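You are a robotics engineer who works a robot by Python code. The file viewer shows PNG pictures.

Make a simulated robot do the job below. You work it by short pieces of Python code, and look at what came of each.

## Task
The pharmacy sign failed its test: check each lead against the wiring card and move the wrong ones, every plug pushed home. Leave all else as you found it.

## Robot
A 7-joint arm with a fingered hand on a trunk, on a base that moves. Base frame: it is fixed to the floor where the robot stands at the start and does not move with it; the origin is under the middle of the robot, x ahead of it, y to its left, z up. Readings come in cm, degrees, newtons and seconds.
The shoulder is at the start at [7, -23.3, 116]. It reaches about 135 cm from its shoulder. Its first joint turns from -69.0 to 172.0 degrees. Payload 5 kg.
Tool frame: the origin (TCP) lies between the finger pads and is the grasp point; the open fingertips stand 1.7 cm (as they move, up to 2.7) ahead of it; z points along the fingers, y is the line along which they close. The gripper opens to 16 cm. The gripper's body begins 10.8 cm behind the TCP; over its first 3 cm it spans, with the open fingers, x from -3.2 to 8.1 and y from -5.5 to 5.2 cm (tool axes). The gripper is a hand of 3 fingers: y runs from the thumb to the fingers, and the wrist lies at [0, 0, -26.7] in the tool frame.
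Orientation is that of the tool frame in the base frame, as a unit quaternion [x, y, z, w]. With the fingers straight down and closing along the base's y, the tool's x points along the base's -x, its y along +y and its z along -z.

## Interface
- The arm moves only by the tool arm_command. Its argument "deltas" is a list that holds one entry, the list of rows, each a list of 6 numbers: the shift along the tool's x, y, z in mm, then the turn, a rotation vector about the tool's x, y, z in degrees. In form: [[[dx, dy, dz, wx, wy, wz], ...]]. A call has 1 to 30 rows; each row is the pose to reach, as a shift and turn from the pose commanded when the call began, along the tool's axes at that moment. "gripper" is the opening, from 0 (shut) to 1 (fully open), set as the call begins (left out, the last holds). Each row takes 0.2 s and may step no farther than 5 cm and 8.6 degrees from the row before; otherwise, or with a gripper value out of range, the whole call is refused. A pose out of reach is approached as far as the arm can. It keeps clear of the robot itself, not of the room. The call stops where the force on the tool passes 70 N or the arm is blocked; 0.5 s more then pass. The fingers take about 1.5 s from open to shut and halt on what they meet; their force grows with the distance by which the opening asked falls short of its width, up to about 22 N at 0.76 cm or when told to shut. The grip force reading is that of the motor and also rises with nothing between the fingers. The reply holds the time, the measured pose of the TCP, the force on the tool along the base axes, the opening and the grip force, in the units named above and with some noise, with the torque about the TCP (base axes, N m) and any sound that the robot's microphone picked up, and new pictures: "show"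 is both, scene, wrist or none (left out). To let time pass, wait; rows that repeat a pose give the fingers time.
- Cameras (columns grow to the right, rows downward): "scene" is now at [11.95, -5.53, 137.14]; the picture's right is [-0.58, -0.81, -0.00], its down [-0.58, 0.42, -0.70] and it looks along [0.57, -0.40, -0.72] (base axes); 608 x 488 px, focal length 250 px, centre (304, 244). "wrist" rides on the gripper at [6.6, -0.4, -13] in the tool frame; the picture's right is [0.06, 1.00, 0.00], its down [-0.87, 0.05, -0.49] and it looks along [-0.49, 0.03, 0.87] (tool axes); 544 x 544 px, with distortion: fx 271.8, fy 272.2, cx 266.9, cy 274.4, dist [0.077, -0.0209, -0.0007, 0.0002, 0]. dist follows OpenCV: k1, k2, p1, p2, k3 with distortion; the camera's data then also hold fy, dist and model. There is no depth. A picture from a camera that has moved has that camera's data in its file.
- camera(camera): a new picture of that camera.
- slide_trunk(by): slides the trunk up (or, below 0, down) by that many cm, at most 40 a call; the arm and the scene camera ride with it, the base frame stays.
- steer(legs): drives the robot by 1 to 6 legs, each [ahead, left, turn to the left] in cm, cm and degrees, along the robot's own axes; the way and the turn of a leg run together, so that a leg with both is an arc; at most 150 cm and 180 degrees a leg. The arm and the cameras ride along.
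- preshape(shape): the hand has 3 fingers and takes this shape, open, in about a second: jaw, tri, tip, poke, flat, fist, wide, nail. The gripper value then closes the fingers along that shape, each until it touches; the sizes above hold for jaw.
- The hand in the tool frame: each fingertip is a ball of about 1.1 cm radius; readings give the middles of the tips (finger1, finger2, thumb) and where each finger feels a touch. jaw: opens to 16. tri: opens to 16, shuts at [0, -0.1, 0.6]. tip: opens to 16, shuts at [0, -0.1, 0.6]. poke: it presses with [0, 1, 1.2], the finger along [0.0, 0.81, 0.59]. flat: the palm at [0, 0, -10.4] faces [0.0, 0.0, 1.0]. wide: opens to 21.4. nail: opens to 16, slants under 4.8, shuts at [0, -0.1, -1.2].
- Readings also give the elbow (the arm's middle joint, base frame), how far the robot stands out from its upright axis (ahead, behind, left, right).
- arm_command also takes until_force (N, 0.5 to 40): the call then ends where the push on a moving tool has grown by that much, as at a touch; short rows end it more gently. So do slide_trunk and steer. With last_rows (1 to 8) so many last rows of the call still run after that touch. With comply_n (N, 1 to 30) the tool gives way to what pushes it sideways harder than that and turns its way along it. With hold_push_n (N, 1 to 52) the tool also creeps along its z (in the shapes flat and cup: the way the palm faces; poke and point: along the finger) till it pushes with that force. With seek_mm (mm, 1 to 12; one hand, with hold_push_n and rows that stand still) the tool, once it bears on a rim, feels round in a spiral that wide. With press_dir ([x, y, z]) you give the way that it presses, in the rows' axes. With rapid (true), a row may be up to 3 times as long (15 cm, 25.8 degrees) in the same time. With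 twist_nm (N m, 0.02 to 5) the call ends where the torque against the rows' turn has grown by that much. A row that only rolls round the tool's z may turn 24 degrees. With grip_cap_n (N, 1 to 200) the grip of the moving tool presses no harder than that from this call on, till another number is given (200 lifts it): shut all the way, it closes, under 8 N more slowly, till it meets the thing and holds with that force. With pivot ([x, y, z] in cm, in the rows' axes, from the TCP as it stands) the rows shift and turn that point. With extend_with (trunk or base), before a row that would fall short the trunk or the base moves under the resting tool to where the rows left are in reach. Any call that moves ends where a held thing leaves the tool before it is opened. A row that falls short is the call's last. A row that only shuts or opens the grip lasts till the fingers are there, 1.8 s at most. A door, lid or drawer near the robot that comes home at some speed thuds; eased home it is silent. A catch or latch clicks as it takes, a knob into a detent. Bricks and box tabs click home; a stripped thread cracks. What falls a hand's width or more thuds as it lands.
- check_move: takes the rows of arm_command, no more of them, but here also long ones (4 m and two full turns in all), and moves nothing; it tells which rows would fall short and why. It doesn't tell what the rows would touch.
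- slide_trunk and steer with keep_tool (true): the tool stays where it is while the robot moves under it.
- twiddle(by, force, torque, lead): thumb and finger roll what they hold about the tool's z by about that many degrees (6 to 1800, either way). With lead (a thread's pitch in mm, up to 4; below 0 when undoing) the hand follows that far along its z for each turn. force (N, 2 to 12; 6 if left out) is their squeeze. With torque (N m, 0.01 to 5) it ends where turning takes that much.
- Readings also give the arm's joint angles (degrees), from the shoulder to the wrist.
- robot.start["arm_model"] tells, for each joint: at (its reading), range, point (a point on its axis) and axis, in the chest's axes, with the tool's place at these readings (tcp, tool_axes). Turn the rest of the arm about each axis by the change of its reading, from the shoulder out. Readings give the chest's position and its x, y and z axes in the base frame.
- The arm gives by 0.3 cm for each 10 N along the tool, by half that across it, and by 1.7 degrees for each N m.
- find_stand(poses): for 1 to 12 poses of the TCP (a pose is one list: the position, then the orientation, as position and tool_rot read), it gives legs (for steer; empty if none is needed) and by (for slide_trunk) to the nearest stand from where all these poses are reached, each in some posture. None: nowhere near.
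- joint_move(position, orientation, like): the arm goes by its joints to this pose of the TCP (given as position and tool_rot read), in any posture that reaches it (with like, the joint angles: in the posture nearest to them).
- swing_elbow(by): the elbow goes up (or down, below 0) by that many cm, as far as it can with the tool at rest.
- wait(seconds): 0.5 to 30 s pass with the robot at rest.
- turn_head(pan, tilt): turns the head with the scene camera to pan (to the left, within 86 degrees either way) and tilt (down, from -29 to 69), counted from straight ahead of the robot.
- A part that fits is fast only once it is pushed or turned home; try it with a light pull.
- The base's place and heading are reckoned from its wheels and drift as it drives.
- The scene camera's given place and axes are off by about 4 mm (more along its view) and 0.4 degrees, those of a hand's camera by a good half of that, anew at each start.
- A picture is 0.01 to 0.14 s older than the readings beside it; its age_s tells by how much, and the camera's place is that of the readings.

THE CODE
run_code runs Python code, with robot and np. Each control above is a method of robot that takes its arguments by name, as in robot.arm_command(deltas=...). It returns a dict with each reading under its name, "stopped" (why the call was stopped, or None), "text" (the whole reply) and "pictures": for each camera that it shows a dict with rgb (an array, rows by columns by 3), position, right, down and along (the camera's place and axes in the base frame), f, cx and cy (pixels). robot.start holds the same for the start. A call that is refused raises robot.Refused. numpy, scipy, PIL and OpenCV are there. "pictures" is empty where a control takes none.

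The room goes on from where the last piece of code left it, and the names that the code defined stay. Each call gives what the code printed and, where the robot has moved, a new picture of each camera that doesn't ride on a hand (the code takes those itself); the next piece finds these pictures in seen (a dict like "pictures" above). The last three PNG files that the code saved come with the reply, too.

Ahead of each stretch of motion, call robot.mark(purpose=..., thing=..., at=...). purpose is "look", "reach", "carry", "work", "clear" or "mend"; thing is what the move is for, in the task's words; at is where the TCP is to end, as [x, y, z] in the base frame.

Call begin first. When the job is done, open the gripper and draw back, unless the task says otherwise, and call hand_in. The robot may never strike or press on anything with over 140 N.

Request:
begin()

```text
The code runs in /workdir/runs/start0.
time: 0.0
position: [51.58, -61.3, 103.97]
tool_rot: [0.0, 1.0, 0.001, -0.001]
contact_force: [0.8, -0.4, 0.3]
moment: [0.01, 0.0, -0.03]
opening: 15.98
grip_force: 0.1
shape: jaw
fingertips: [[1.56, 9.04, 0.7], [-1.47, 9.01, 0.69], [0.02, -9.11, 0.65]]
joint angles: [2.6, 125.2, -2.2, 118.3, -72.4, 30.6, 31.7]
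elbow: [9.31, -69.24, 148.29]
trunk travel left (down, up): [-55.0, 39.0]
robot x, y, heading: [0.12, -0.25, 0.1]
stands out: [57.6, 28.0, 28.0, 80.0]
chest position: [0.27, -0.65, 116.02]
chest axes: [[1.0, 0.0, -0.0021], [0.0, 1.0, 0.0057], [0.0021, -0.0057, 1.0]]
head pan, tilt: [-35.4, 45.5]
at 0 s; pictures: scene
```

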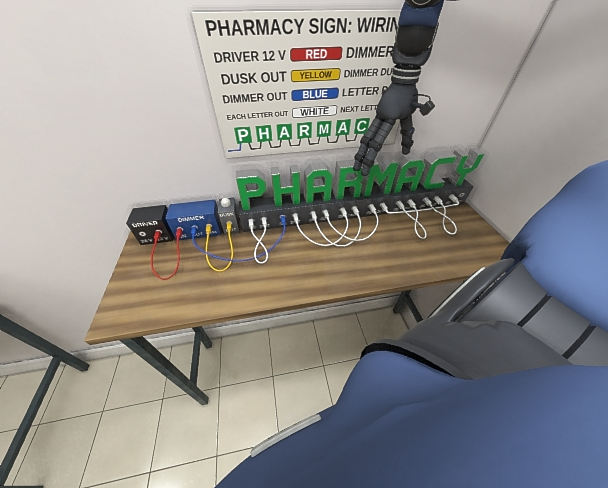

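```python
import numpy as np, cv2, os
from PIL import Image
print(robot.start.keys())
print(robot.start['arm_model'])
def save(p,name,crop=None,s=1):
    im=Image.fromarray(np.asarray(p['rgb']).astype(np.uint8))
    if crop: im=im.crop(crop)
    im=im.resize((int(im.width*s),int(im.height*s)),Image.LANCZOS)
    im.save(name)
r=robot.camera(camera='scene'); s0=r['pictures']['scene']
r=robot.camera(camera='wrist'); w0=r['pictures']['wrist']
print(r['text'])
print({k:v for k,v in s0.items() if k!='rgb'})
print({k:v for k,v in w0.items() if k!='rgb'})
save(s0,'a.png',(110,0,500,300),3.5)
save(s0,'b.png',(115,170,315,290),7)
save(w0,'c.png',None,2)
```

```text
dict_keys(['stopped', 'text', 'time', 'position', 'tool_rot', 'contact_force', 'moment', 'opening', 'grip_force', 'shape', 'fingertips', 'joint angles', 'elbow', 'trunk travel left (down, up)', 'robot x, y, heading', 'stands out', 'chest position', 'chest axes', 'head pan, tilt', 'pictures', 'arm_model'])
{'at': [2.58, 125.16, -2.21, 118.33, -72.4, 30.59, 31.68], 'range': [[-66.0, 170.0], [-23.0, 147.0], [-147.0, 147.0], [2.0, 144.0], [-84.0, 84.0], [-115.0, 115.0], [-172.0, 172.0]], 'point': [[6.76, -13.87, 0.15], [6.76, -22.66, 0.2], [6.3, -36.38, 9.97], [9.0, -68.47, 32.82], [48.57, -55.65, 23.69], [51.11, -59.81, 15.63], [51.13, -59.87, 10.13]], 'axis': [[0.0, -1.0, 0.0057], [-0.9989, -0.0003, -0.047], [-0.0271, -0.8142, 0.5799], [0.0, 0.5801, 0.8145], [0.4506, -0.7272, 0.5179], [0.851, 0.5252, -0.0028], [0.0031, -0.0104, -0.9999]], 'slides': [False, False, False, False, False, False, False], 'tcp': [51.2, -60.09, -11.04], 'tool_axes': [[-1.0, -0.0001, -0.0031], [-0.0001, 0.9999, -0.0104], [0.0031, -0.0104, -0.9999]]}
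taken
{'position': array([ 11.95,  -5.53, 137.14]), 'right': array([-0.5798, -0.8147, -0.0034]), 'down': array([-0.5822,  0.4173, -0.6978]), 'along': array([ 0.5699, -0.4026, -0.7163]), 'f': 250.1, 'cx': 304.0, 'cy': 244.0, 'age_s': 0.03}
{'position': array([ 45.02, -61.78, 116.96]), 'right': array([-0.063,  0.998,  0.002]), 'down': array([0.8701, 0.054 , 0.4898]), 'along': array([ 0.4888,  0.0326, -0.8718]), 'f': 271.8, 'cx': 266.9, 'cy': 274.4, 'fy': 272.2, 'dist': array([ 0.077 , -0.0209, -0.0007,  0.0002,  0.    ]), 'model': 'radial', 'age_s': 0.045}
at 0 s; pictures: a.png, b.png, c.png
```

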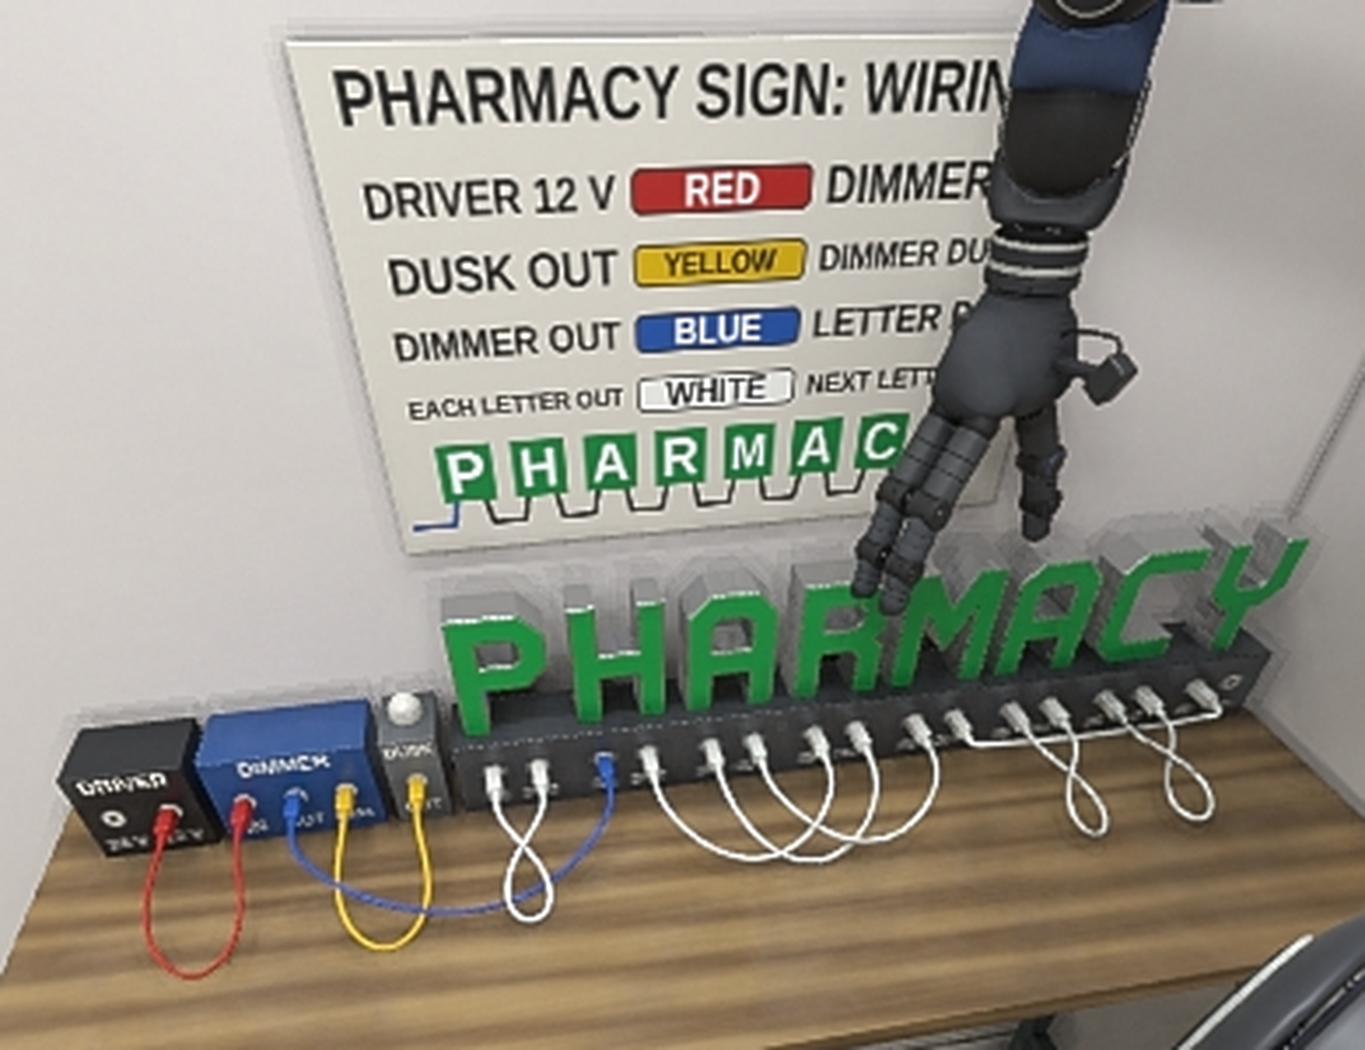

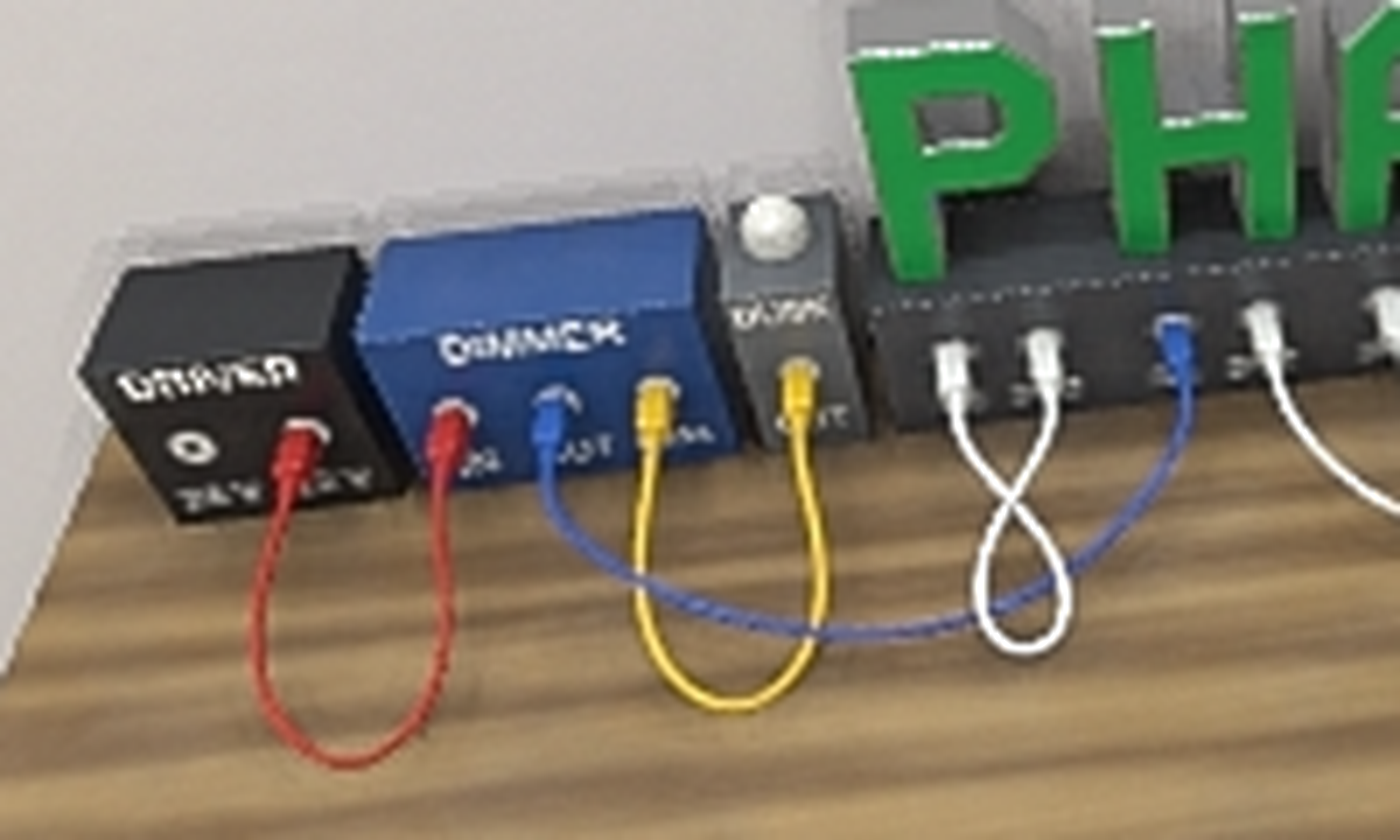

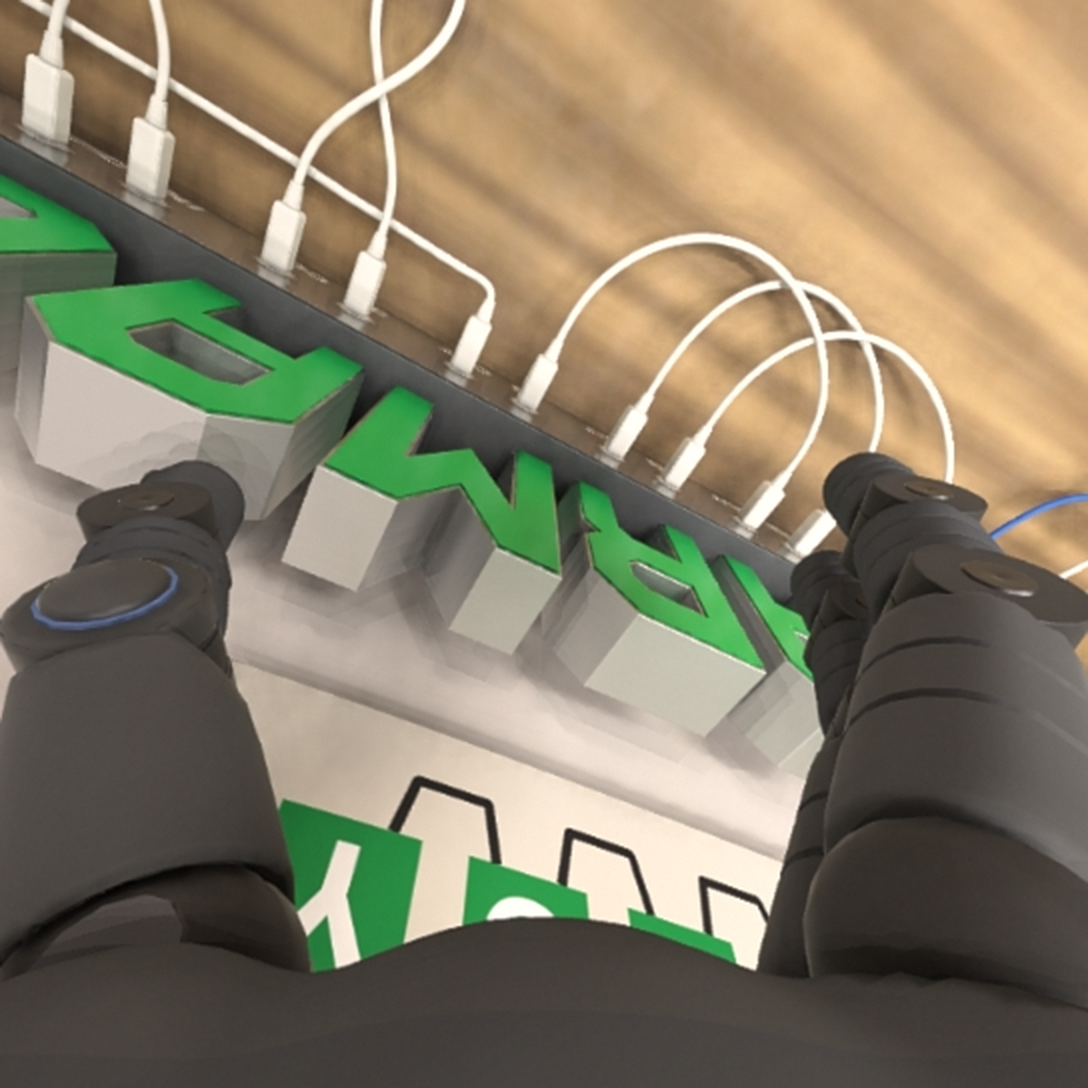

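```python
def grab(cam,n=8):
    ps=[robot.camera(camera=cam)['pictures'][cam] for i in range(n)]
    p=dict(ps[-1]); p['rgb']=np.mean([q['rgb'].astype(float) for q in ps],0)
    for k in ['position','right','down','along']: p[k]=np.mean([q[k] for q in ps],0)
    return p
s0=grab('scene'); w0=grab('wrist')
def saveg(p,name,crop,s,step=10):
    from PIL import ImageDraw
    im=Image.fromarray(np.clip(p['rgb'],0,255).astype(np.uint8)).crop(crop)
    im=im.resize((int(im.width*s),int(im.height*s)),Image.BICUBIC)
    d=ImageDraw.Draw(im)
    for x in range((crop[0]//step+1)*step,crop[2],step):
        X=(x+.5-crop[0])*s; d.line([(X,0),(X,8)],fill=(255,0,0)); d.text((X+2,8),str(x),fill=(255,0,0))
    for y in range((crop[1]//step+1)*step,crop[3],step):
        Y=(y+.5-crop[1])*s; d.line([(0,Y),(8,Y)],fill=(255,0,0)); d.text((10,Y-5),str(y),fill=(255,0,0))
    im.save(name)
saveg(s0,'a.png',(235,180,385,280),10)
saveg(s0,'b.png',(345,165,495,265),10)
saveg(w0,'c.png',(0,0,480,300),3.2,20)
```

```text
at 0 s; pictures: a.png, b.png, c.png
```

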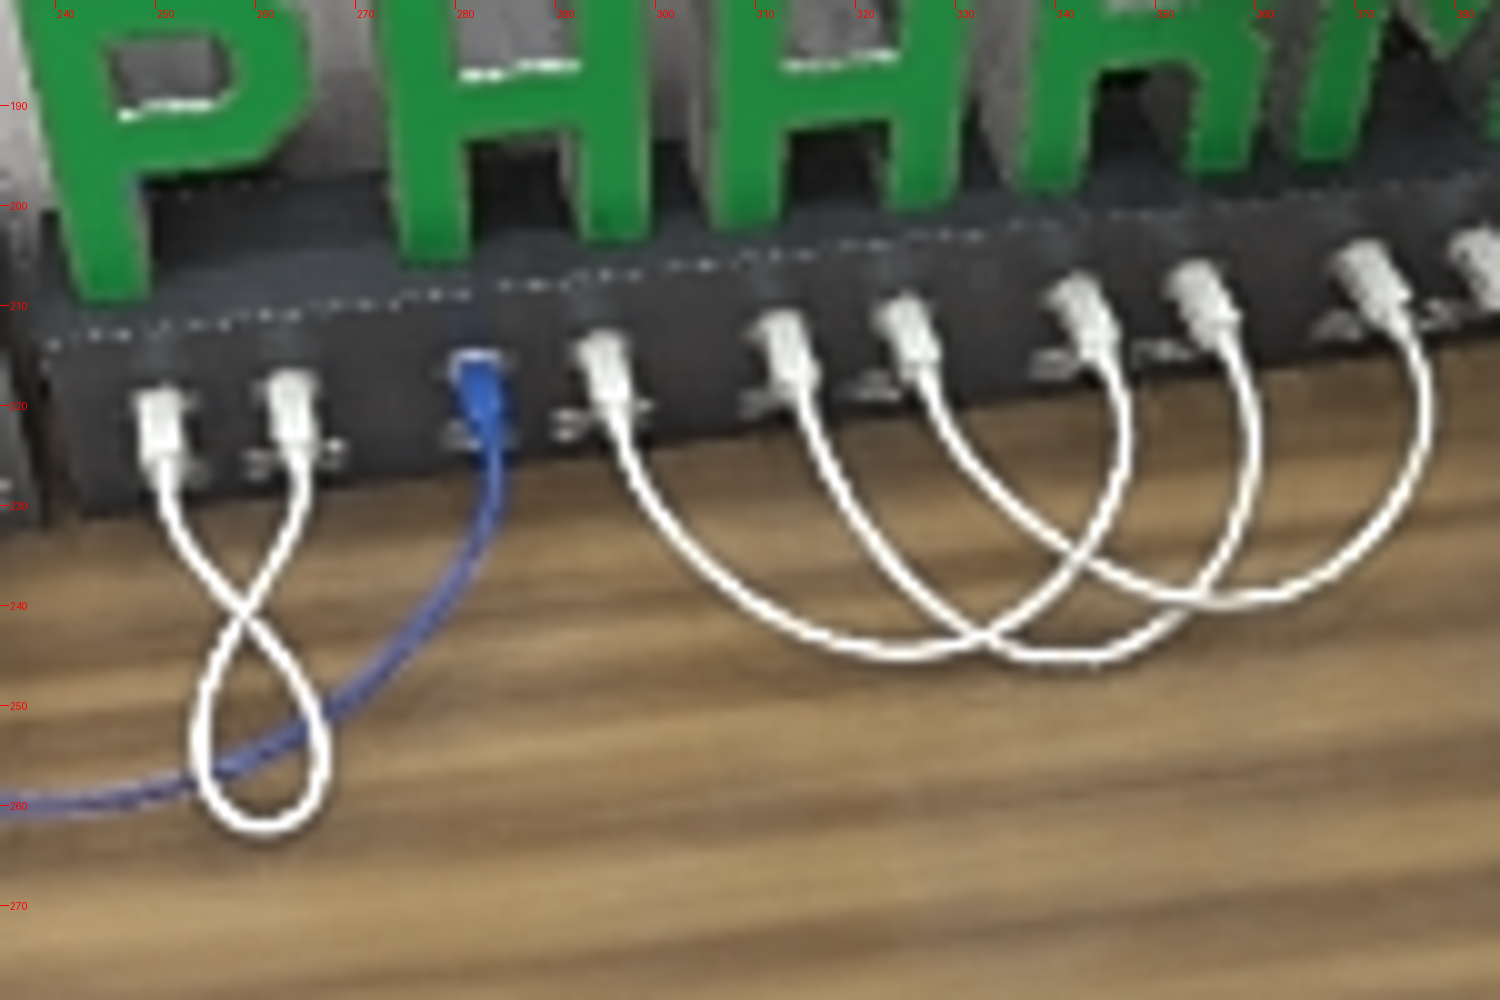

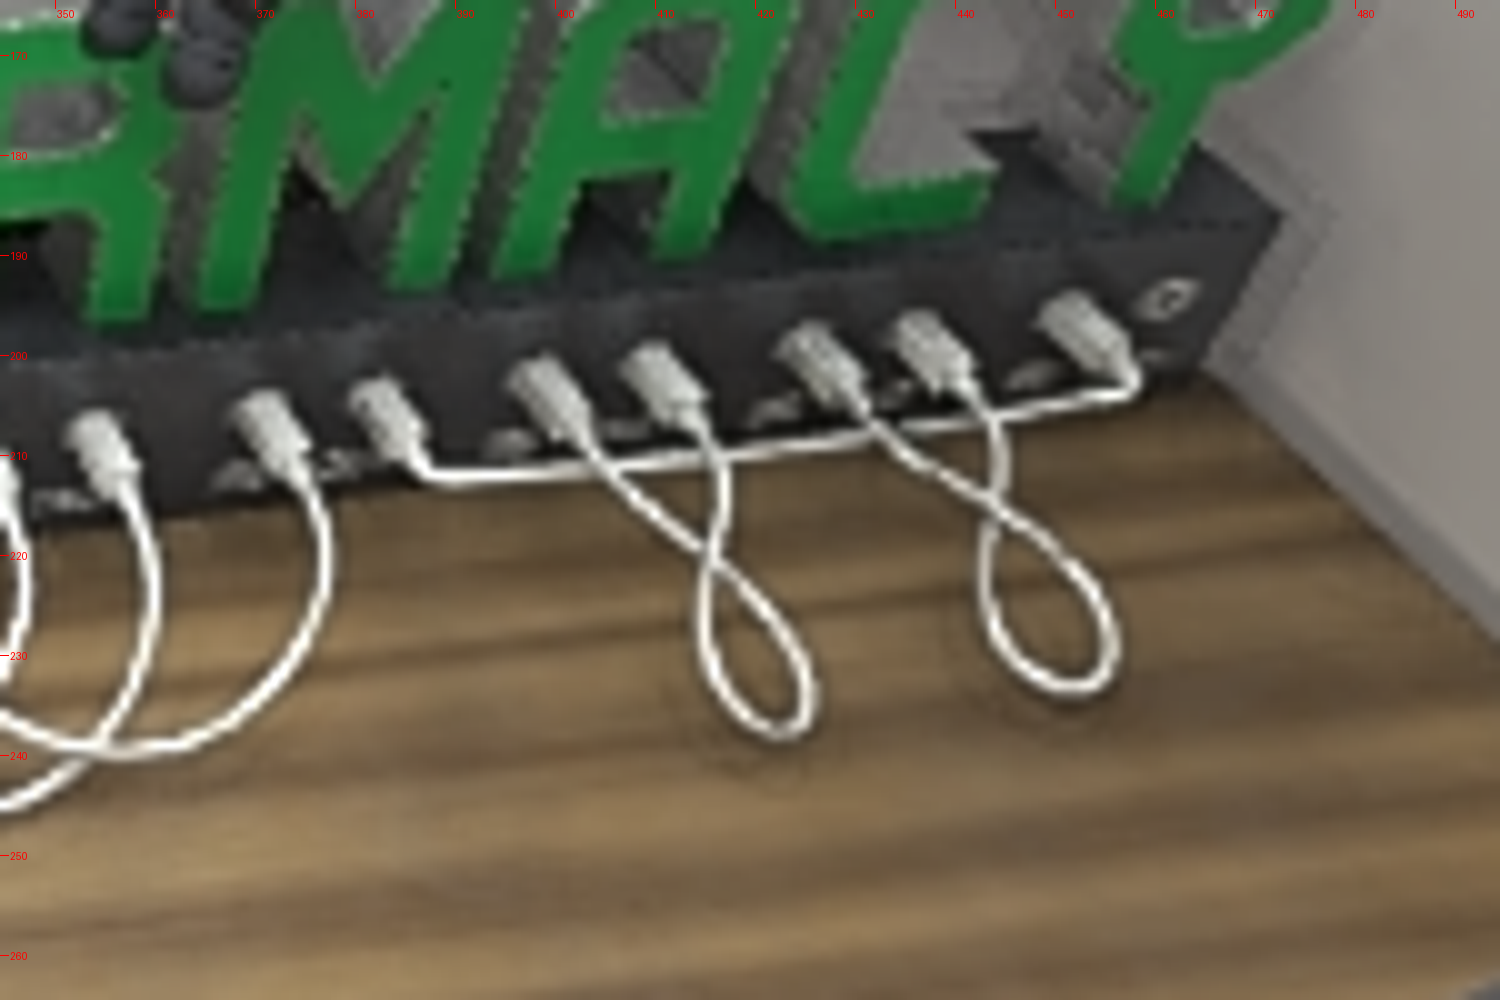

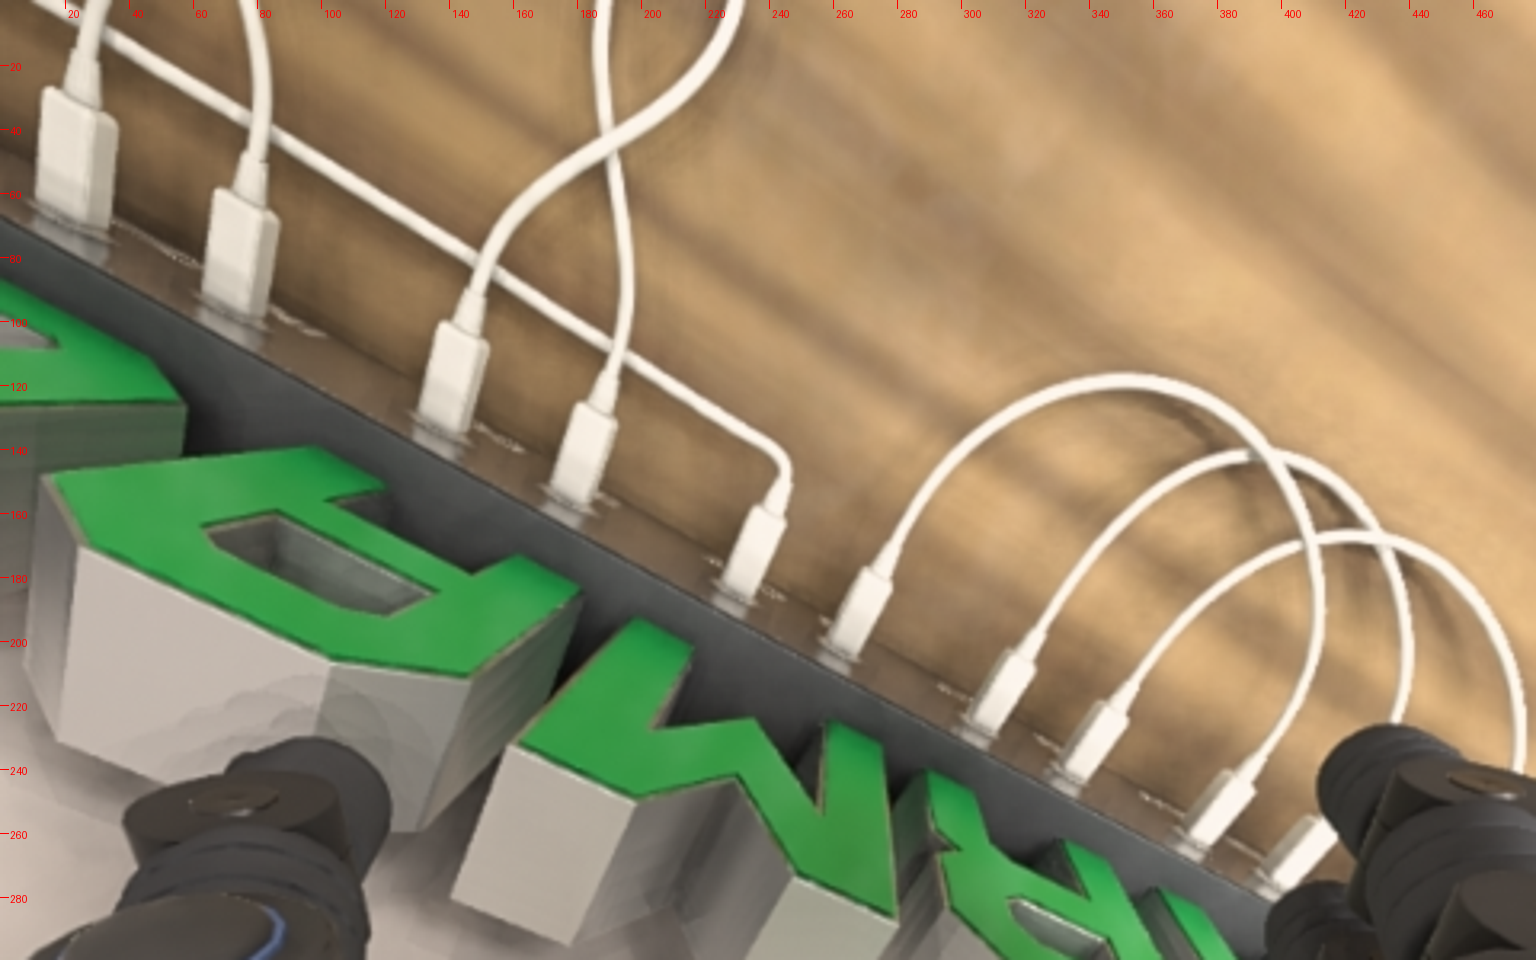

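```python
from scipy.spatial.transform import Rotation as Rot
from scipy.optimize import least_squares
np.set_printoptions(precision=2,suppress=True,linewidth=160)
def ray(p,u,v):
    if 'dist' in p:
        K=np.array([[p['f'],0,p['cx']],[0,p['fy'],p['cy']],[0,0,1]])
        x,y=cv2.undistortPoints(np.array([[[u,v]]],float),K,np.array(p['dist']))[0,0]
    else: x,y=(u-p['cx'])/p['f'],(v-p['cy'])/p['f']
    d=np.array(p['along'])+x*np.array(p['right'])+y*np.array(p['down'])
    return np.array(p['position']),d/np.linalg.norm(d)
def proj(p,X):
    X=np.atleast_2d(X)-p['position']
    c=np.stack([X@p['right'],X@p['down'],X@p['along']],1)
    x,y=c[:,0]/c[:,2],c[:,1]/c[:,2]
    if 'dist' in p:
        k1,k2,p1,p2,k3=p['dist']; r2=x*x+y*y; f=1+k1*r2+k2*r2*r2
        x,y=x*f+2*p1*x*y+p2*(r2+2*x*x),y*f+p1*(r2+2*y*y)+2*p2*x*y
    return np.stack([p['cx']+p['f']*x,p['cy']+p.get('fy',p['f'])*y],1)
def tri(rays):
    A=np.zeros((3,3));b=np.zeros(3)
    for o,d in rays:
        M=np.eye(3)-np.outer(d,d);A+=M;b+=M@o
    X=np.linalg.solve(A,b)
    return X,[np.linalg.norm(np.cross(X-o,d)) for o,d in rays]
def hit(p,u,v,P0,n):
    o,d=ray(p,u,v); return o+d*((np.array(P0)-o)@n)/(d@n)
W={14:(72,222),13:(233,305),12:(443,422),11:(574,497),10:(738,592),9:(842,648),8:(980,728),7:(1070,778),6:(1197,843),5:(1277,880)}
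S={1:(250,220.3),2:(263,218.6),3:(281.5,216.3),4:(294.3,214.7),5:(312.5,212.5),6:(324.3,211),7:(341.7,209),8:(353.5,207.5),9:(370.3,205.5),10:(381.8,204),11:(398,202),12:(409.3,200.7),13:(425,198.7),14:(436,197.5),15:(451,195.5),16:(460.7,194.2)}
P={}
for k in sorted(W):
    X,e=tri([ray(w0,W[k][0]/3.2-.5,W[k][1]/3.2-.5),ray(s0,*S[k])]);P[k]=X;print(k,X,np.round(e,2))
A=np.array(list(P.values())); z=A[:,2].mean()
for k in S: print(k,hit(s0,*S[k],[0,0,z],np.array([0,0,1.])))
d=A[-1]-A[0];print(np.degrees(np.arctan2(d[1],d[0])))
```

```text
5 [ 61.26 -44.03  86.94] [0.37 0.37]
6 [ 59.74 -47.57  86.97] [0.3 0.3]
7 [ 57.36 -52.88  86.91] [0.28 0.28]
8 [ 55.62 -56.47  86.99] [0.31 0.31]
9 [ 53.06 -61.55  87.16] [0.33 0.33]
10 [ 51.38 -65.06  87.32] [0.28 0.28]
11 [ 48.88 -69.99  87.57] [0.25 0.25]
12 [ 47.16 -73.5   87.66] [0.22 0.22]
13 [ 44.8  -78.49  87.79] [0.17 0.17]
14 [ 43.26 -82.21  87.61] [0.05 0.05]
1 [ 69.54 -25.97  87.29]
2 [ 67.92 -29.6   87.29]
3 [ 65.53 -34.84  87.29]
4 [ 63.86 -38.52  87.29]
5 [ 61.4  -43.82  87.29]
6 [ 59.82 -47.34  87.29]
7 [ 57.36 -52.53  87.29]
8 [ 55.72 -56.16  87.29]
9 [ 53.3  -61.35  87.29]
10 [ 51.67 -65.01  87.29]
11 [ 49.29 -70.2   87.29]
12 [ 47.57 -73.83  87.29]
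13 [ 45.22 -79.04  87.29]
14 [ 43.48 -82.64  87.29]
15 [ 41.19 -87.82  87.29]
16 [ 39.7  -91.22  87.29]
-115.24862909732309
at 0 s; pictures: none, as the robot has not moved
```

```python
ang=np.radians(-114.8)
U=np.array([np.cos(ang),np.sin(ang),0]); Z=np.array([0,0,1.]); N=np.cross(U,Z)   # N out of the panel
print(U,N)
O=np.array([69.5,-26.0,87.3])
def loc(X): X=np.array(X)-O; return np.array([X@U,X@N,X@Z])
def glob(a): return O+a[0]*U+a[1]*N+a[2]*Z
for k in P: print(k,loc(P[k]))
print('bottom edge',[loc(hit(s0,u,v,O,N)) for u,v in [(242.5,231),(300,224.3),(380,213.5),(464,201)]])
print('top edge',[loc(hit(s0,u,v,O,N)) for u,v in [(238,214),(300,206),(380,197.5),(472.5,186)]])
# plug rear ends from wrist, at socket height
for k,(a,b,c,d) in {14:((43,88),(118,125),(37,203),(110,232)),13:((217,187),(278,213),(202,288),(265,316)),12:((440,321),(489,342),(419,410),(468,432)),9:((863,567),(893,582),(830,638),(857,657))}.items():
    print(k,[loc(hit(w0,q[0]/3.2-.5,q[1]/3.2-.5,O+0.5*Z,Z)) for q in (a,b,c,d)])
# letter A top corner
print('letter',loc(tri([ray(w0,45/3.2,475/3.2),ray(s0,425,164)])[0]))
for nm,q in {'red12':(158,231),'24':(142.5,233.5),'din':(180,229.5),'dout':(194,228),'ddusk':(209,226),'dusk':(229.5,223.5)}.items(): print(nm,loc(hit(s0,*q,O,N)))
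zt=loc(hit(s0,300,224.3,O,N))[2]
print('table',[loc(hit(s0,u,v,O+zt*Z,Z)) for u,v in [(85,341),(505,275),(130,231)]])
print('loops',[loc(hit(s0,u,v,O-1*Z,Z)) for u,v in [(261,262),(325,245),(341,245),(357,239.5),(423,238),(452,233)]])
def Rtool(pitch,yaw=0):
    p=np.radians(pitch)
    z=-N*np.sin(p)-Z*np.cos(p); y=-U; x=np.cross(y,z)
    return Rot.from_rotvec([0,0,np.radians(yaw)]).as_matrix()@np.stack([x,y,z],1)
SU={k:((k-1)//2)*9.7+((k-1)%2)*4.0 for k in range(1,17)}
for pitch in (25,35,45):
    q=Rot.from_matrix(Rtool(pitch)).as_quat()
    poses=[list(glob([SU[k],n,h]))+list(q) for k in (1,5,9,13,16) for n,h in ((1.5,0),(6,6))]
    print(pitch,robot.find_stand(poses=poses)['text'])
```

```text
[-0.42 -0.91  0.  ] [-0.91  0.42  0.  ]
5 [19.83 -0.08 -0.36]
6 [23.67 -0.19 -0.33]
7 [29.49 -0.26 -0.39]
8 [33.48 -0.18 -0.31]
9 [39.17  0.02 -0.14]
10 [43.06  0.07  0.02]
11 [48.58  0.27  0.27]
12 [52.49  0.36  0.36]
13 [58.01  0.4   0.49]
14 [62.03  0.25  0.31]
bottom edge [array([-3.01, -0.  , -3.94]), array([15.47, -0.  , -4.18]), array([43.07, -0.  , -3.88]), array([74.26, -0.  , -2.99])]
top edge [array([-3.11, -0.  ,  2.94]), array([15.58,  0.  ,  3.21]), array([41.54, -0.  ,  2.87]), array([74.34, -0.  ,  3.13])]
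14 [array([62.78,  2.82,  0.5 ]), array([61.15,  2.96,  0.5 ]), array([62.75,  0.3 ,  0.5 ]), array([61.11,  0.56,  0.5 ])]
13 [array([58.88,  2.88,  0.5 ]), array([57.47,  3.1 ,  0.5 ]), array([58.92,  0.46,  0.5 ]), array([57.4 ,  0.63,  0.5 ])]
12 [array([53.31,  2.85,  0.5 ]), array([52.02,  3.04,  0.5 ]), array([53.3 ,  0.46,  0.5 ]), array([51.95,  0.6 ,  0.5 ])]
9 [array([40.1 ,  2.94,  0.5 ]), array([39.04,  3.  ,  0.5 ]), array([40.01,  0.48,  0.5 ]), array([38.92,  0.36,  0.5 ])]
letter [53.93 -0.77 12.77]
red12 [-26.69  -0.     0.18]
24 [-31.05  -0.    -0.05]
din [-20.68  -0.    -0.26]
dout [-16.7   -0.    -0.34]
ddusk [-12.32   0.    -0.27]
dusk [-6.27  0.   -0.27]
table [array([-37.62,  29.26,  -4.18]), array([65.89, 30.61, -4.18]), array([-38.31,  -7.03,  -4.18])]
loops [array([ 2.09, 16.53, -1.  ]), array([20.29, 13.63, -1.  ]), array([24.72, 14.48, -1.  ]), array([29.89, 13.22, -1.  ]), array([48.86, 16.22, -1.  ]), array([58.34, 15.88, -1.  ])]
25 legs: []
by: 0.0
35 legs: [[-7.5, 0.0, 0.0]]
by: 0.0
45 legs: []
by: 20.0
at 0 s; pictures: scene
```

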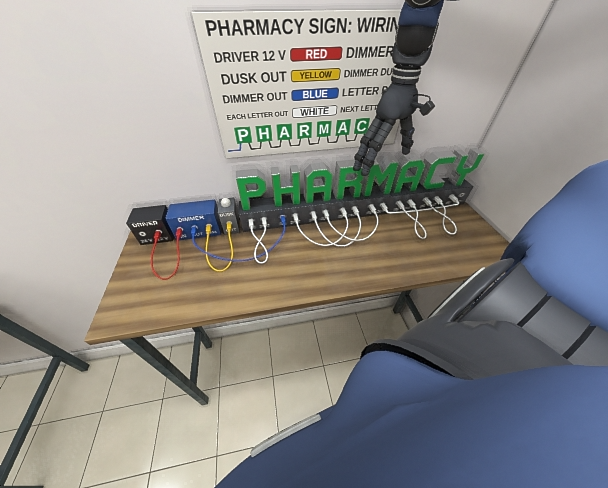

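```python
for q in [(553,0),(520,75),(485,148)]: print('corner',loc(hit(s0,*q,O-7*N,N)))
print('table right',[loc(hit(s0,u,v,O+zt*Z,Z)) for u,v in [(466,202),(494,226),(512,243)]])
print('floor/wall',[loc(hit(s0,u,v,np.zeros(3),Z)) for u,v in [(100,357),(250,328),(390,303),(425,297)]])
print('elbow',loc(robot.start['elbow']),'tcp',loc(robot.start['position']),'robot',loc([0,0,0]))
saveg(s0,'a.png',(380,0,608,330),4,20)
cur_p=np.array(robot.start['position']); cur_R=Rot.from_quat(robot.start['tool_rot']).as_matrix()
def row(p,R,p0,R0):
    return list(R0.T@(np.array(p)-p0)*10)+list(np.degrees(Rot.from_matrix(R0.T@R).as_rotvec()))
for pitch in (20,25,30,35):
    R=Rtool(pitch)
    rows=[row(glob([SU[k],n,h]),R,cur_p,cur_R) for k,n,h in ((13,6,6),(13,1.5,0),(16,5,0),(16,1.5,0),(11,5,0),(9,5,3),(5,5,3),(1,5,3),(1,1.5,0))]
    print(pitch,robot.check_move(deltas=[rows])['text'])
```

```text
corner [76.09 -7.   47.62]
corner [77.72 -7.   33.07]
corner [78.88 -7.   12.66]
table right [array([76.14, -0.69, -4.18]), array([76.87, 12.63, -4.18]), array([76.77, 20.44, -4.18])]
floor/wall [array([-92.55,  -8.34, -87.3 ]), array([-13.35,  -9.88, -87.3 ]), array([ 72.82, -10.19, -87.3 ]), array([ 96.37, -10.1 , -87.3 ])]
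elbow [64.5  36.5  60.99] tcp [39.56  1.46 16.67] robot [  5.55  74.   -87.3 ]
20 every row is in reach
fingertips at the last pose, as now bent (base frame): [[70.8, -16.6, 86.2], [73.4, -17.8, 87.2], [64.4, -33.7, 86.9]]
25 every row is in reach
fingertips at the last pose, as now bent (base frame): [[70.9, -16.7, 86.1], [73.4, -17.8, 87.4], [64.4, -33.7, 87.0]]
30 would fall short: row 7, 8 (row 7: joint 4 at its end (1 is at the shoulder); short by 15.3 cm and 0.0 degrees; another posture of the arm reaches the last pose; with extend_with the robot looks for a place from which the rows are in reach)
fingertips at the last pose, as now bent (base frame): [[71.0, -16.7, 86.0], [73.4, -17.8, 87.5], [64.5, -33.7, 87.0]]
35 would fall short: row 6, 7, 8, 9 (row 6: joint 2, 4 at its end (1 is at the shoulder); short by 1.0 cm and 0.0 degrees; another posture of the arm reaches the last pose; with extend_with the robot looks for a place from which the rows are in reach)
fingertips at the last pose, as now bent (base frame): [[71.1, -16.8, 85.9], [73.4, -17.8, 87.7], [64.5, -33.7, 87.0]]
at 0 s; pictures: scene, a.png
```

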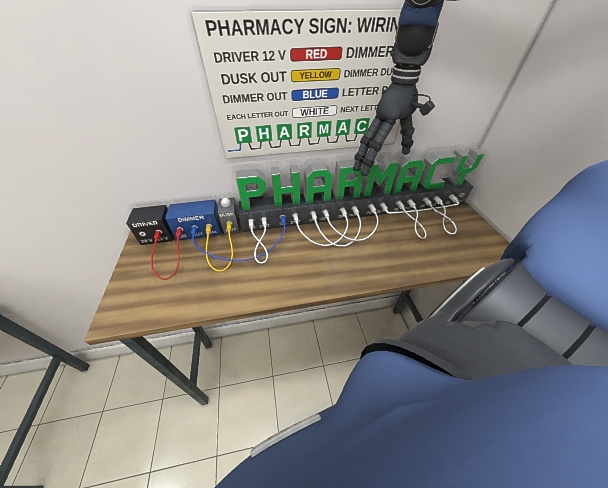

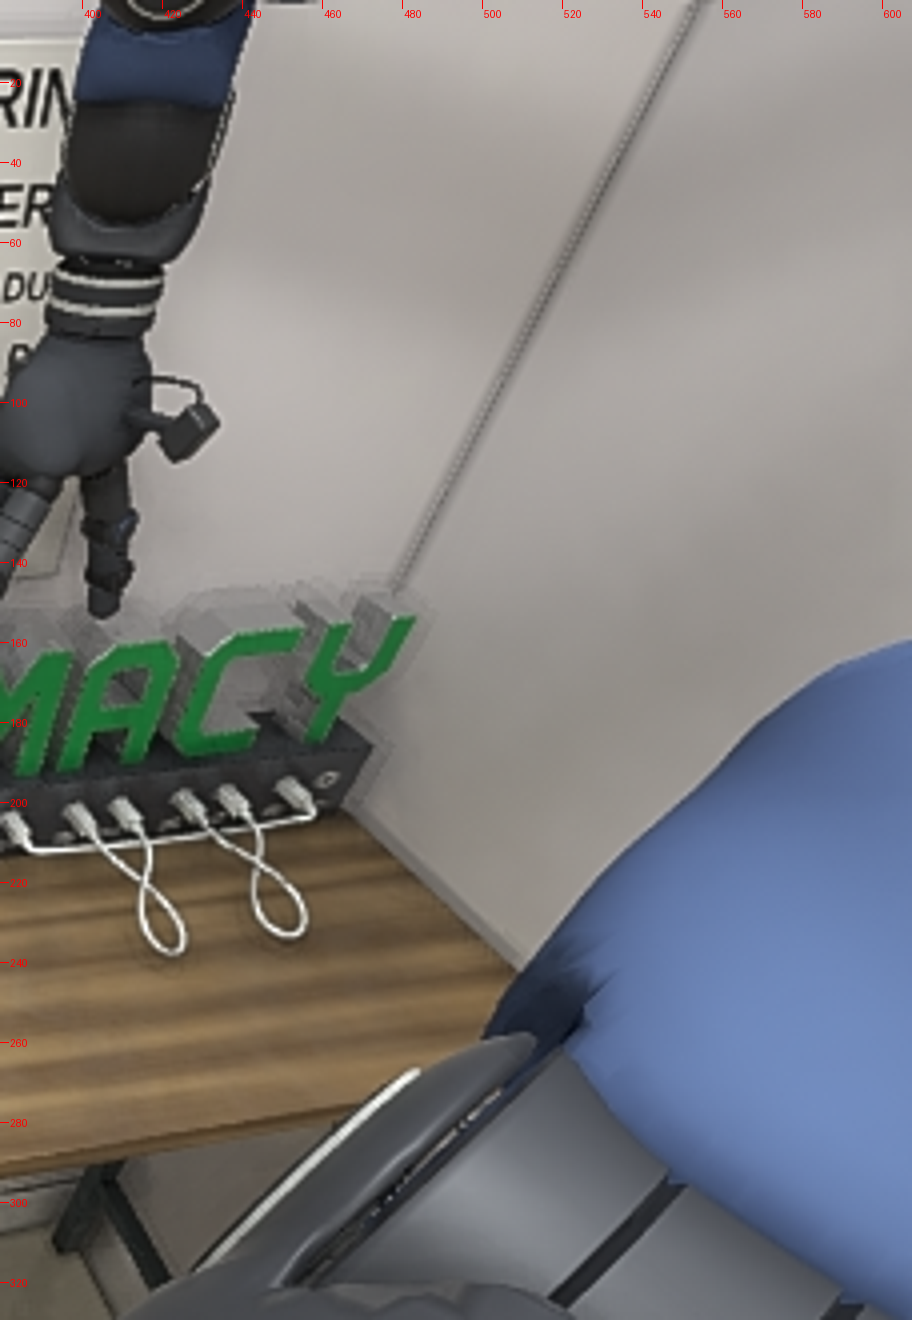

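```python
p=dict(s0); p['rgb']=255*(s0['rgb']/255)**0.6
saveg(p,'a.png',(330,260,470,360),10,10)
for u in (60,70,78,90,100,110): print(u,proj(s0,glob([u,-9,-87.3])),proj(s0,glob([78,u-60,-87.3])))
for pt in [(500,60),(540,60),(470,120),(520,120)]: print(pt,s0['rgb'][pt[1],pt[0]])
```

```text
60 [[371.14 308.13]] [[405.34 316.36]]
70 [[386.52 305.42]] [[413.48 332.22]]
78 [[398.64 303.29]] [[420.57 346.05]]
90 [[416.53 300.14]] [[432.35 369.01]]
100 [[431.18 297.56]] [[443.38 390.52]]
110 [[445.59 295.02]] [[455.73 414.61]]
(500, 60) [163.12 156.88 151.88]
(540, 60) [158.12 152.75 149.5 ]
(470, 120) [179.12 173.62 170.5 ]
(520, 120) [167.88 162.62 159.88]
at 0 s; pictures: a.png
```

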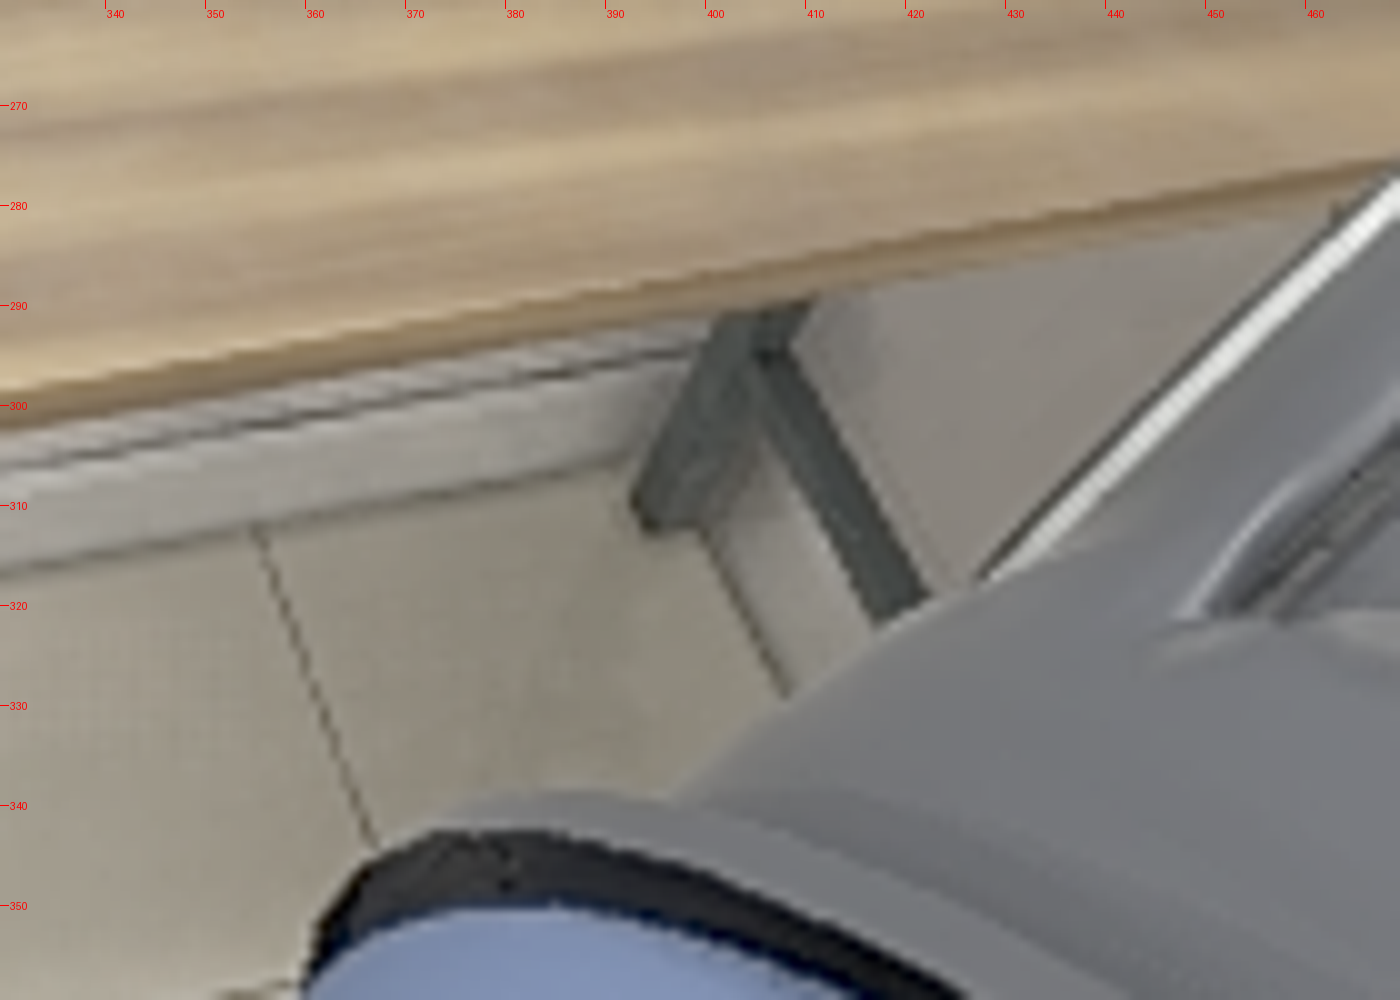

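```python
am=robot.start['arm_model']
q0=np.array(am['at']); pts=np.array(am['point']); axs=np.array(am['axis']); axs/=np.linalg.norm(axs,axis=1)[:,None]
rng=np.array(am['range']); T0=np.array(am['tcp']); TA=np.array(am['tool_axes']).T
def fk(q):
    R=np.eye(3);t=np.zeros(3);out=[]
    for i in range(7):
        out.append(R@pts[i]+t)
        Ri=Rot.from_rotvec(axs[i]*np.radians(q[i]-q0[i])).as_matrix()
        t=t+R@(pts[i]-Ri@pts[i]);R=R@Ri
    return R@T0+t,R@TA,np.array(out)
def ik(p,R,chest,qi,w=0.003):
    def f(q):
        a,b,_=fk(q); return np.r_[a+chest-p,30*Rot.from_matrix(R.T@b).as_rotvec(),w*(q-qi)]
    s=least_squares(f,np.clip(qi,rng[:,0]+2.1,rng[:,1]-2.1),bounds=(rng[:,0]+2,rng[:,1]-2)); return s.x,np.linalg.norm(s.fun[:6])
print('side skirting',[loc(hit(s0,u,v,np.zeros(3),Z)) for u,v in [(400,313),(408,329)]])
print('other table foot',[ (hit(s0,u,v,np.zeros(3),Z)) for u,v in [(85,367)]], hit(s0,2,480,[0,0,70],Z),hit(s0,2,480,[0,0,40],Z))
for sh,dz,pitch in [((0,0),0,25),((0,22),0,30),((0,22),15,30),((-4,22),10,30),((-4,22),20,35)]:
    chest=np.array([0.27+sh[0],-0.65+sh[1],116+dz]);q=q0.copy();print(sh,dz,pitch)
    for k,n,h in ((9,8,8),(13,1.5,0),(16,1.5,0),(11,5,3),(5,5,3),(1,6,4),(1,1.5,0)):
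        q,e=ik(glob([SU[k],n,h]),Rtool(pitch),chest,q)
        print('  ',k,np.round(q),round(e,2),'elbow',loc(fk(q)[2][3]+chest))
```

```text
side skirting [array([ 75.85,  -2.65, -87.3 ]), array([ 75.84,   7.64, -87.3 ])]
other table foot [array([114.66,  61.45,   0.  ])] [47.25 42.23 70.  ] [63.02 63.57 40.  ]
(0, 0) 0 25
   9 [ 45. 108. -34. 142. -77.  -5.  67.] 0.68 elbow [76.36 42.94 42.28]
   13 [ 49. 119. -64. 124. -50.  -5.  36.] 0.0 elbow [76.91 52.35 46.58]
   16 [ 50. 124. -72. 112. -43.   4.  23.] 0.0 elbow [76.68 56.31 48.  ]
   11 [ 47. 117. -54. 134. -58.  -8.  50.] 0.0 elbow [76.62 50.24 46.67]
   5 [ 130.   67. -126.  142.  -82.  -14.   96.] 0.45 elbow [61.11 18.32 43.44]
   1 [ 123.   40. -119.  136.  -79.  -10.  117.] 0.0 elbow [37.43  8.5  52.29]
   1 [ 119.   41. -121.  130.  -76.  -14.  110.] 0.0 elbow [38.13  7.24 48.92]
(0, 22) 0 30
   9 [ 32. 129. -54. 123. -36.   0.  40.] 0.0 elbow [51.79 62.09 57.87]
   13 [ 31. 121. -67.  99. -26.  11.  24.] 0.0 elbow [54.09 56.9  52.02]
   16 [ 30. 118. -72.  82. -22.  23.  18.] 0.0 elbow [54.76 55.37 49.72]
   11 [ 31. 125. -62. 112. -29.   4.  31.] 0.0 elbow [52.79 59.75 55.6 ]
   5 [  4. 122. -24. 131. -41. -14.  62.] 0.0 elbow [47.05 45.49 57.73]
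   1 [-24. 141.   5. 135. -38. -16.  91.] 0.0 elbow [26.27 33.06 67.71]
   1 [-31. 140.   5. 130. -36. -17.  88.] 0.0 elbow [25.16 29.08 64.51]
(0, 22) 15 30
   9 [ 19. 122. -61. 122. -19. -11.  37.] 0.0 elbow [51.55 52.7  69.97]
   13 [ 17. 113. -70.  95.  -9.   5.  27.] 0.0 elbow [53.65 48.54 62.29]
   16 [ 17. 110. -77.  79.  -3.  19.  25.] 0.0 elbow [54.37 47.76 59.28]
   11 [ 17. 118. -67. 110. -12.  -4.  31.] 0.0 elbow [52.61 50.52 66.49]
   5 [ 26.  97. -45. 127. -52. -30.  51.] 0.0 elbow [54.46 43.22 49.51]
   1 [ 77.  72. -85. 131. -82. -38.  81.] 0.01 elbow [42.51 26.45 39.6 ]
   1 [ 73.  71. -86. 123. -74. -40.  72.] 0.0 elbow [42.04 26.18 38.22]
(-4, 22) 10 30
   9 [ 21. 121. -53. 120. -28.  -7.  40.] 0.0 elbow [53.34 56.69 64.97]
   13 [ 18. 114. -64.  95. -17.   7.  27.] 0.0 elbow [55.18 52.65 58.15]
   16 [ 18. 111. -70.  79. -11.  20.  23.] 0.0 elbow [55.82 51.88 55.59]
   11 [ 19. 118. -60. 109. -20.  -1.  33.] 0.0 elbow [54.18 54.72 62.12]
   5 [ 32.  93. -40. 125. -65. -27.  53.] 0.0 elbow [55.54 45.09 41.05]
   1 [ 91.  69. -95. 127. -82. -32.  81.] 0.01 elbow [42.27 28.12 39.36]
   1 [ 88.  69. -96. 120. -75. -34.  74.] 0.0 elbow [41.6  27.56 37.88]
(-4, 22) 20 35
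   9 [ 11. 116. -59. 119. -10. -18.  36.] 0.0 elbow [53.23 51.01 71.23]
   13 [  8. 108. -66.  93.  -0.  -0.  28.] 0.0 elbow [55.03 48.16 63.17]
   16 [  7. 105. -72.  76.   7.  14.  29.] 0.0 elbow [55.62 47.78 60.2 ]
   11 [  8. 112. -64. 107.  -3. -10.  31.] 0.0 elbow [54.1  49.37 67.55]
   5 [ 22.  92. -47. 123. -43. -38.  44.] 0.0 elbow [55.35 44.63 49.34]
   1 [ 49.  67. -59. 125. -82. -50.  73.] 0.01 elbow [42.92 31.31 34.3 ]
   1 [ 46.  66. -60. 117. -71. -51.  61.] 0.0 elbow [42.68 31.61 32.93]
at 0 s; pictures: none, as the robot has not moved
```

```python
for sh in ([-4,22,0],[-6,22,0],[-4,22,10]):
  sh=np.array(sh,float)
  for pitch in (30,35):
    R=Rtool(pitch)
    rows=[row(cur_p,cur_R,cur_p,cur_R)]+[row(glob([SU[k],n,h])-sh,R,cur_p,cur_R) for k,n,h in ((7,8,6),(13,1.5,0),(16,1.5,0),(11,5,0),(5,5,3),(1,7,4),(1,1.5,0),(9,5,3))]
    print(sh,pitch,robot.check_move(deltas=[rows])['text'].split('\n')[0])
```

```text
[-4. 22.  0.] 30 every row is in reach
[-4. 22.  0.] 35 every row is in reach
[-6. 22.  0.] 30 every row is in reach
[-6. 22.  0.] 35 every row is in reach
[-4. 22. 10.] 30 every row is in reach
[-4. 22. 10.] 35 every row is in reach
at 0 s; pictures: scene
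```

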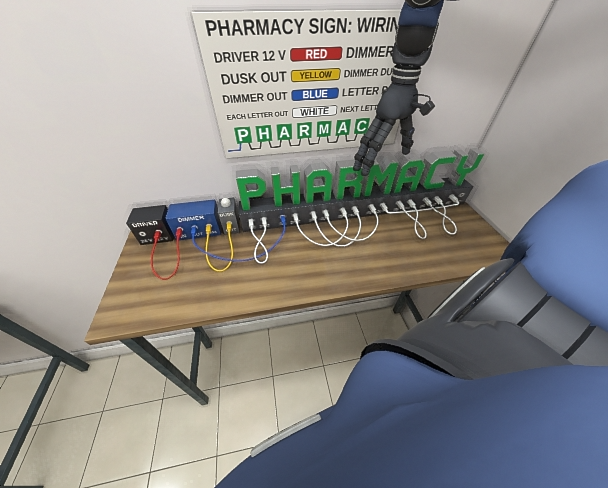

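```python
robot.mark(purpose='reach',thing='the wrong leads of the sign',at=[47.6,-39.3,104])
r=robot.steer(legs=[[-4,22,0]]);print(r['text'])
r=robot.preshape(shape='tip');print(r['text'])
s1=grab('scene');w1=grab('wrist',4)
saveg(s1,'a.png',(150,0,520,300),4,20);save(w1,'b.png',None,2)
```

```text
time: 6.1
position: [48.44, -44.33, 103.91]
tool_rot: [0.002, 1.0, 0.0, 0.0]
contact_force: [0.5, 0.3, 0.4]
moment: [0.01, 0.0, 0.02]
opening: 15.99
grip_force: 0.0
shape: jaw
fingertips: [[1.46, 9.05, 0.6], [-1.54, 8.94, 0.6], [0.02, -9.11, 0.65]]
joint angles: [2.6, 125.2, -2.2, 118.3, -72.4, 30.7, 31.6]
elbow: [6.04, -52.2, 148.51]
trunk travel left (down, up): [-55.0, 39.0]
robot x, y, heading: [-2.96, 17.11, -0.3]
stands out: [57.6, 28.0, 28.0, 80.0]
chest position: [-2.8, 16.45, 115.95]
chest axes: [[1.0, -0.0034, -0.0021], [0.0034, 1.0, 0.0057], [0.0021, -0.0057, 1.0]]
head pan, tilt: [-35.4, 45.5]
stops so far: 1
stopped in leg 1: the robot was blocked (the scanner: something stands in the base's way); the commanded pose is now the measured one
time: 7.0
position: [48.44, -44.33, 103.91]
tool_rot: [0.002, 1.0, 0.0, 0.0]
contact_force: [0.3, 0.3, -0.5]
moment: [-0.01, 0.01, 0.0]
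opening: 15.99
grip_force: 0.2
shape: tip
fingertips: [[1.46, 9.05, 0.6], [-1.54, 8.94, 0.6], [0.02, -9.11, 0.65]]
joint angles: [2.6, 125.2, -2.2, 118.3, -72.4, 30.7, 31.6]
elbow: [6.04, -52.2, 148.51]
trunk travel left (down, up): [-55.0, 39.0]
robot x, y, heading: [-2.96, 17.11, -0.3]
stands out: [57.6, 28.0, 28.0, 80.0]
chest position: [-2.8, 16.45, 115.95]
chest axes: [[1.0, -0.0034, -0.0021], [0.0034, 1.0, 0.0057], [0.0021, -0.0057, 1.0]]
head pan, tilt: [-35.4, 45.5]
stops so far: 1
at 7 s; pictures: scene, a.png, b.png
```

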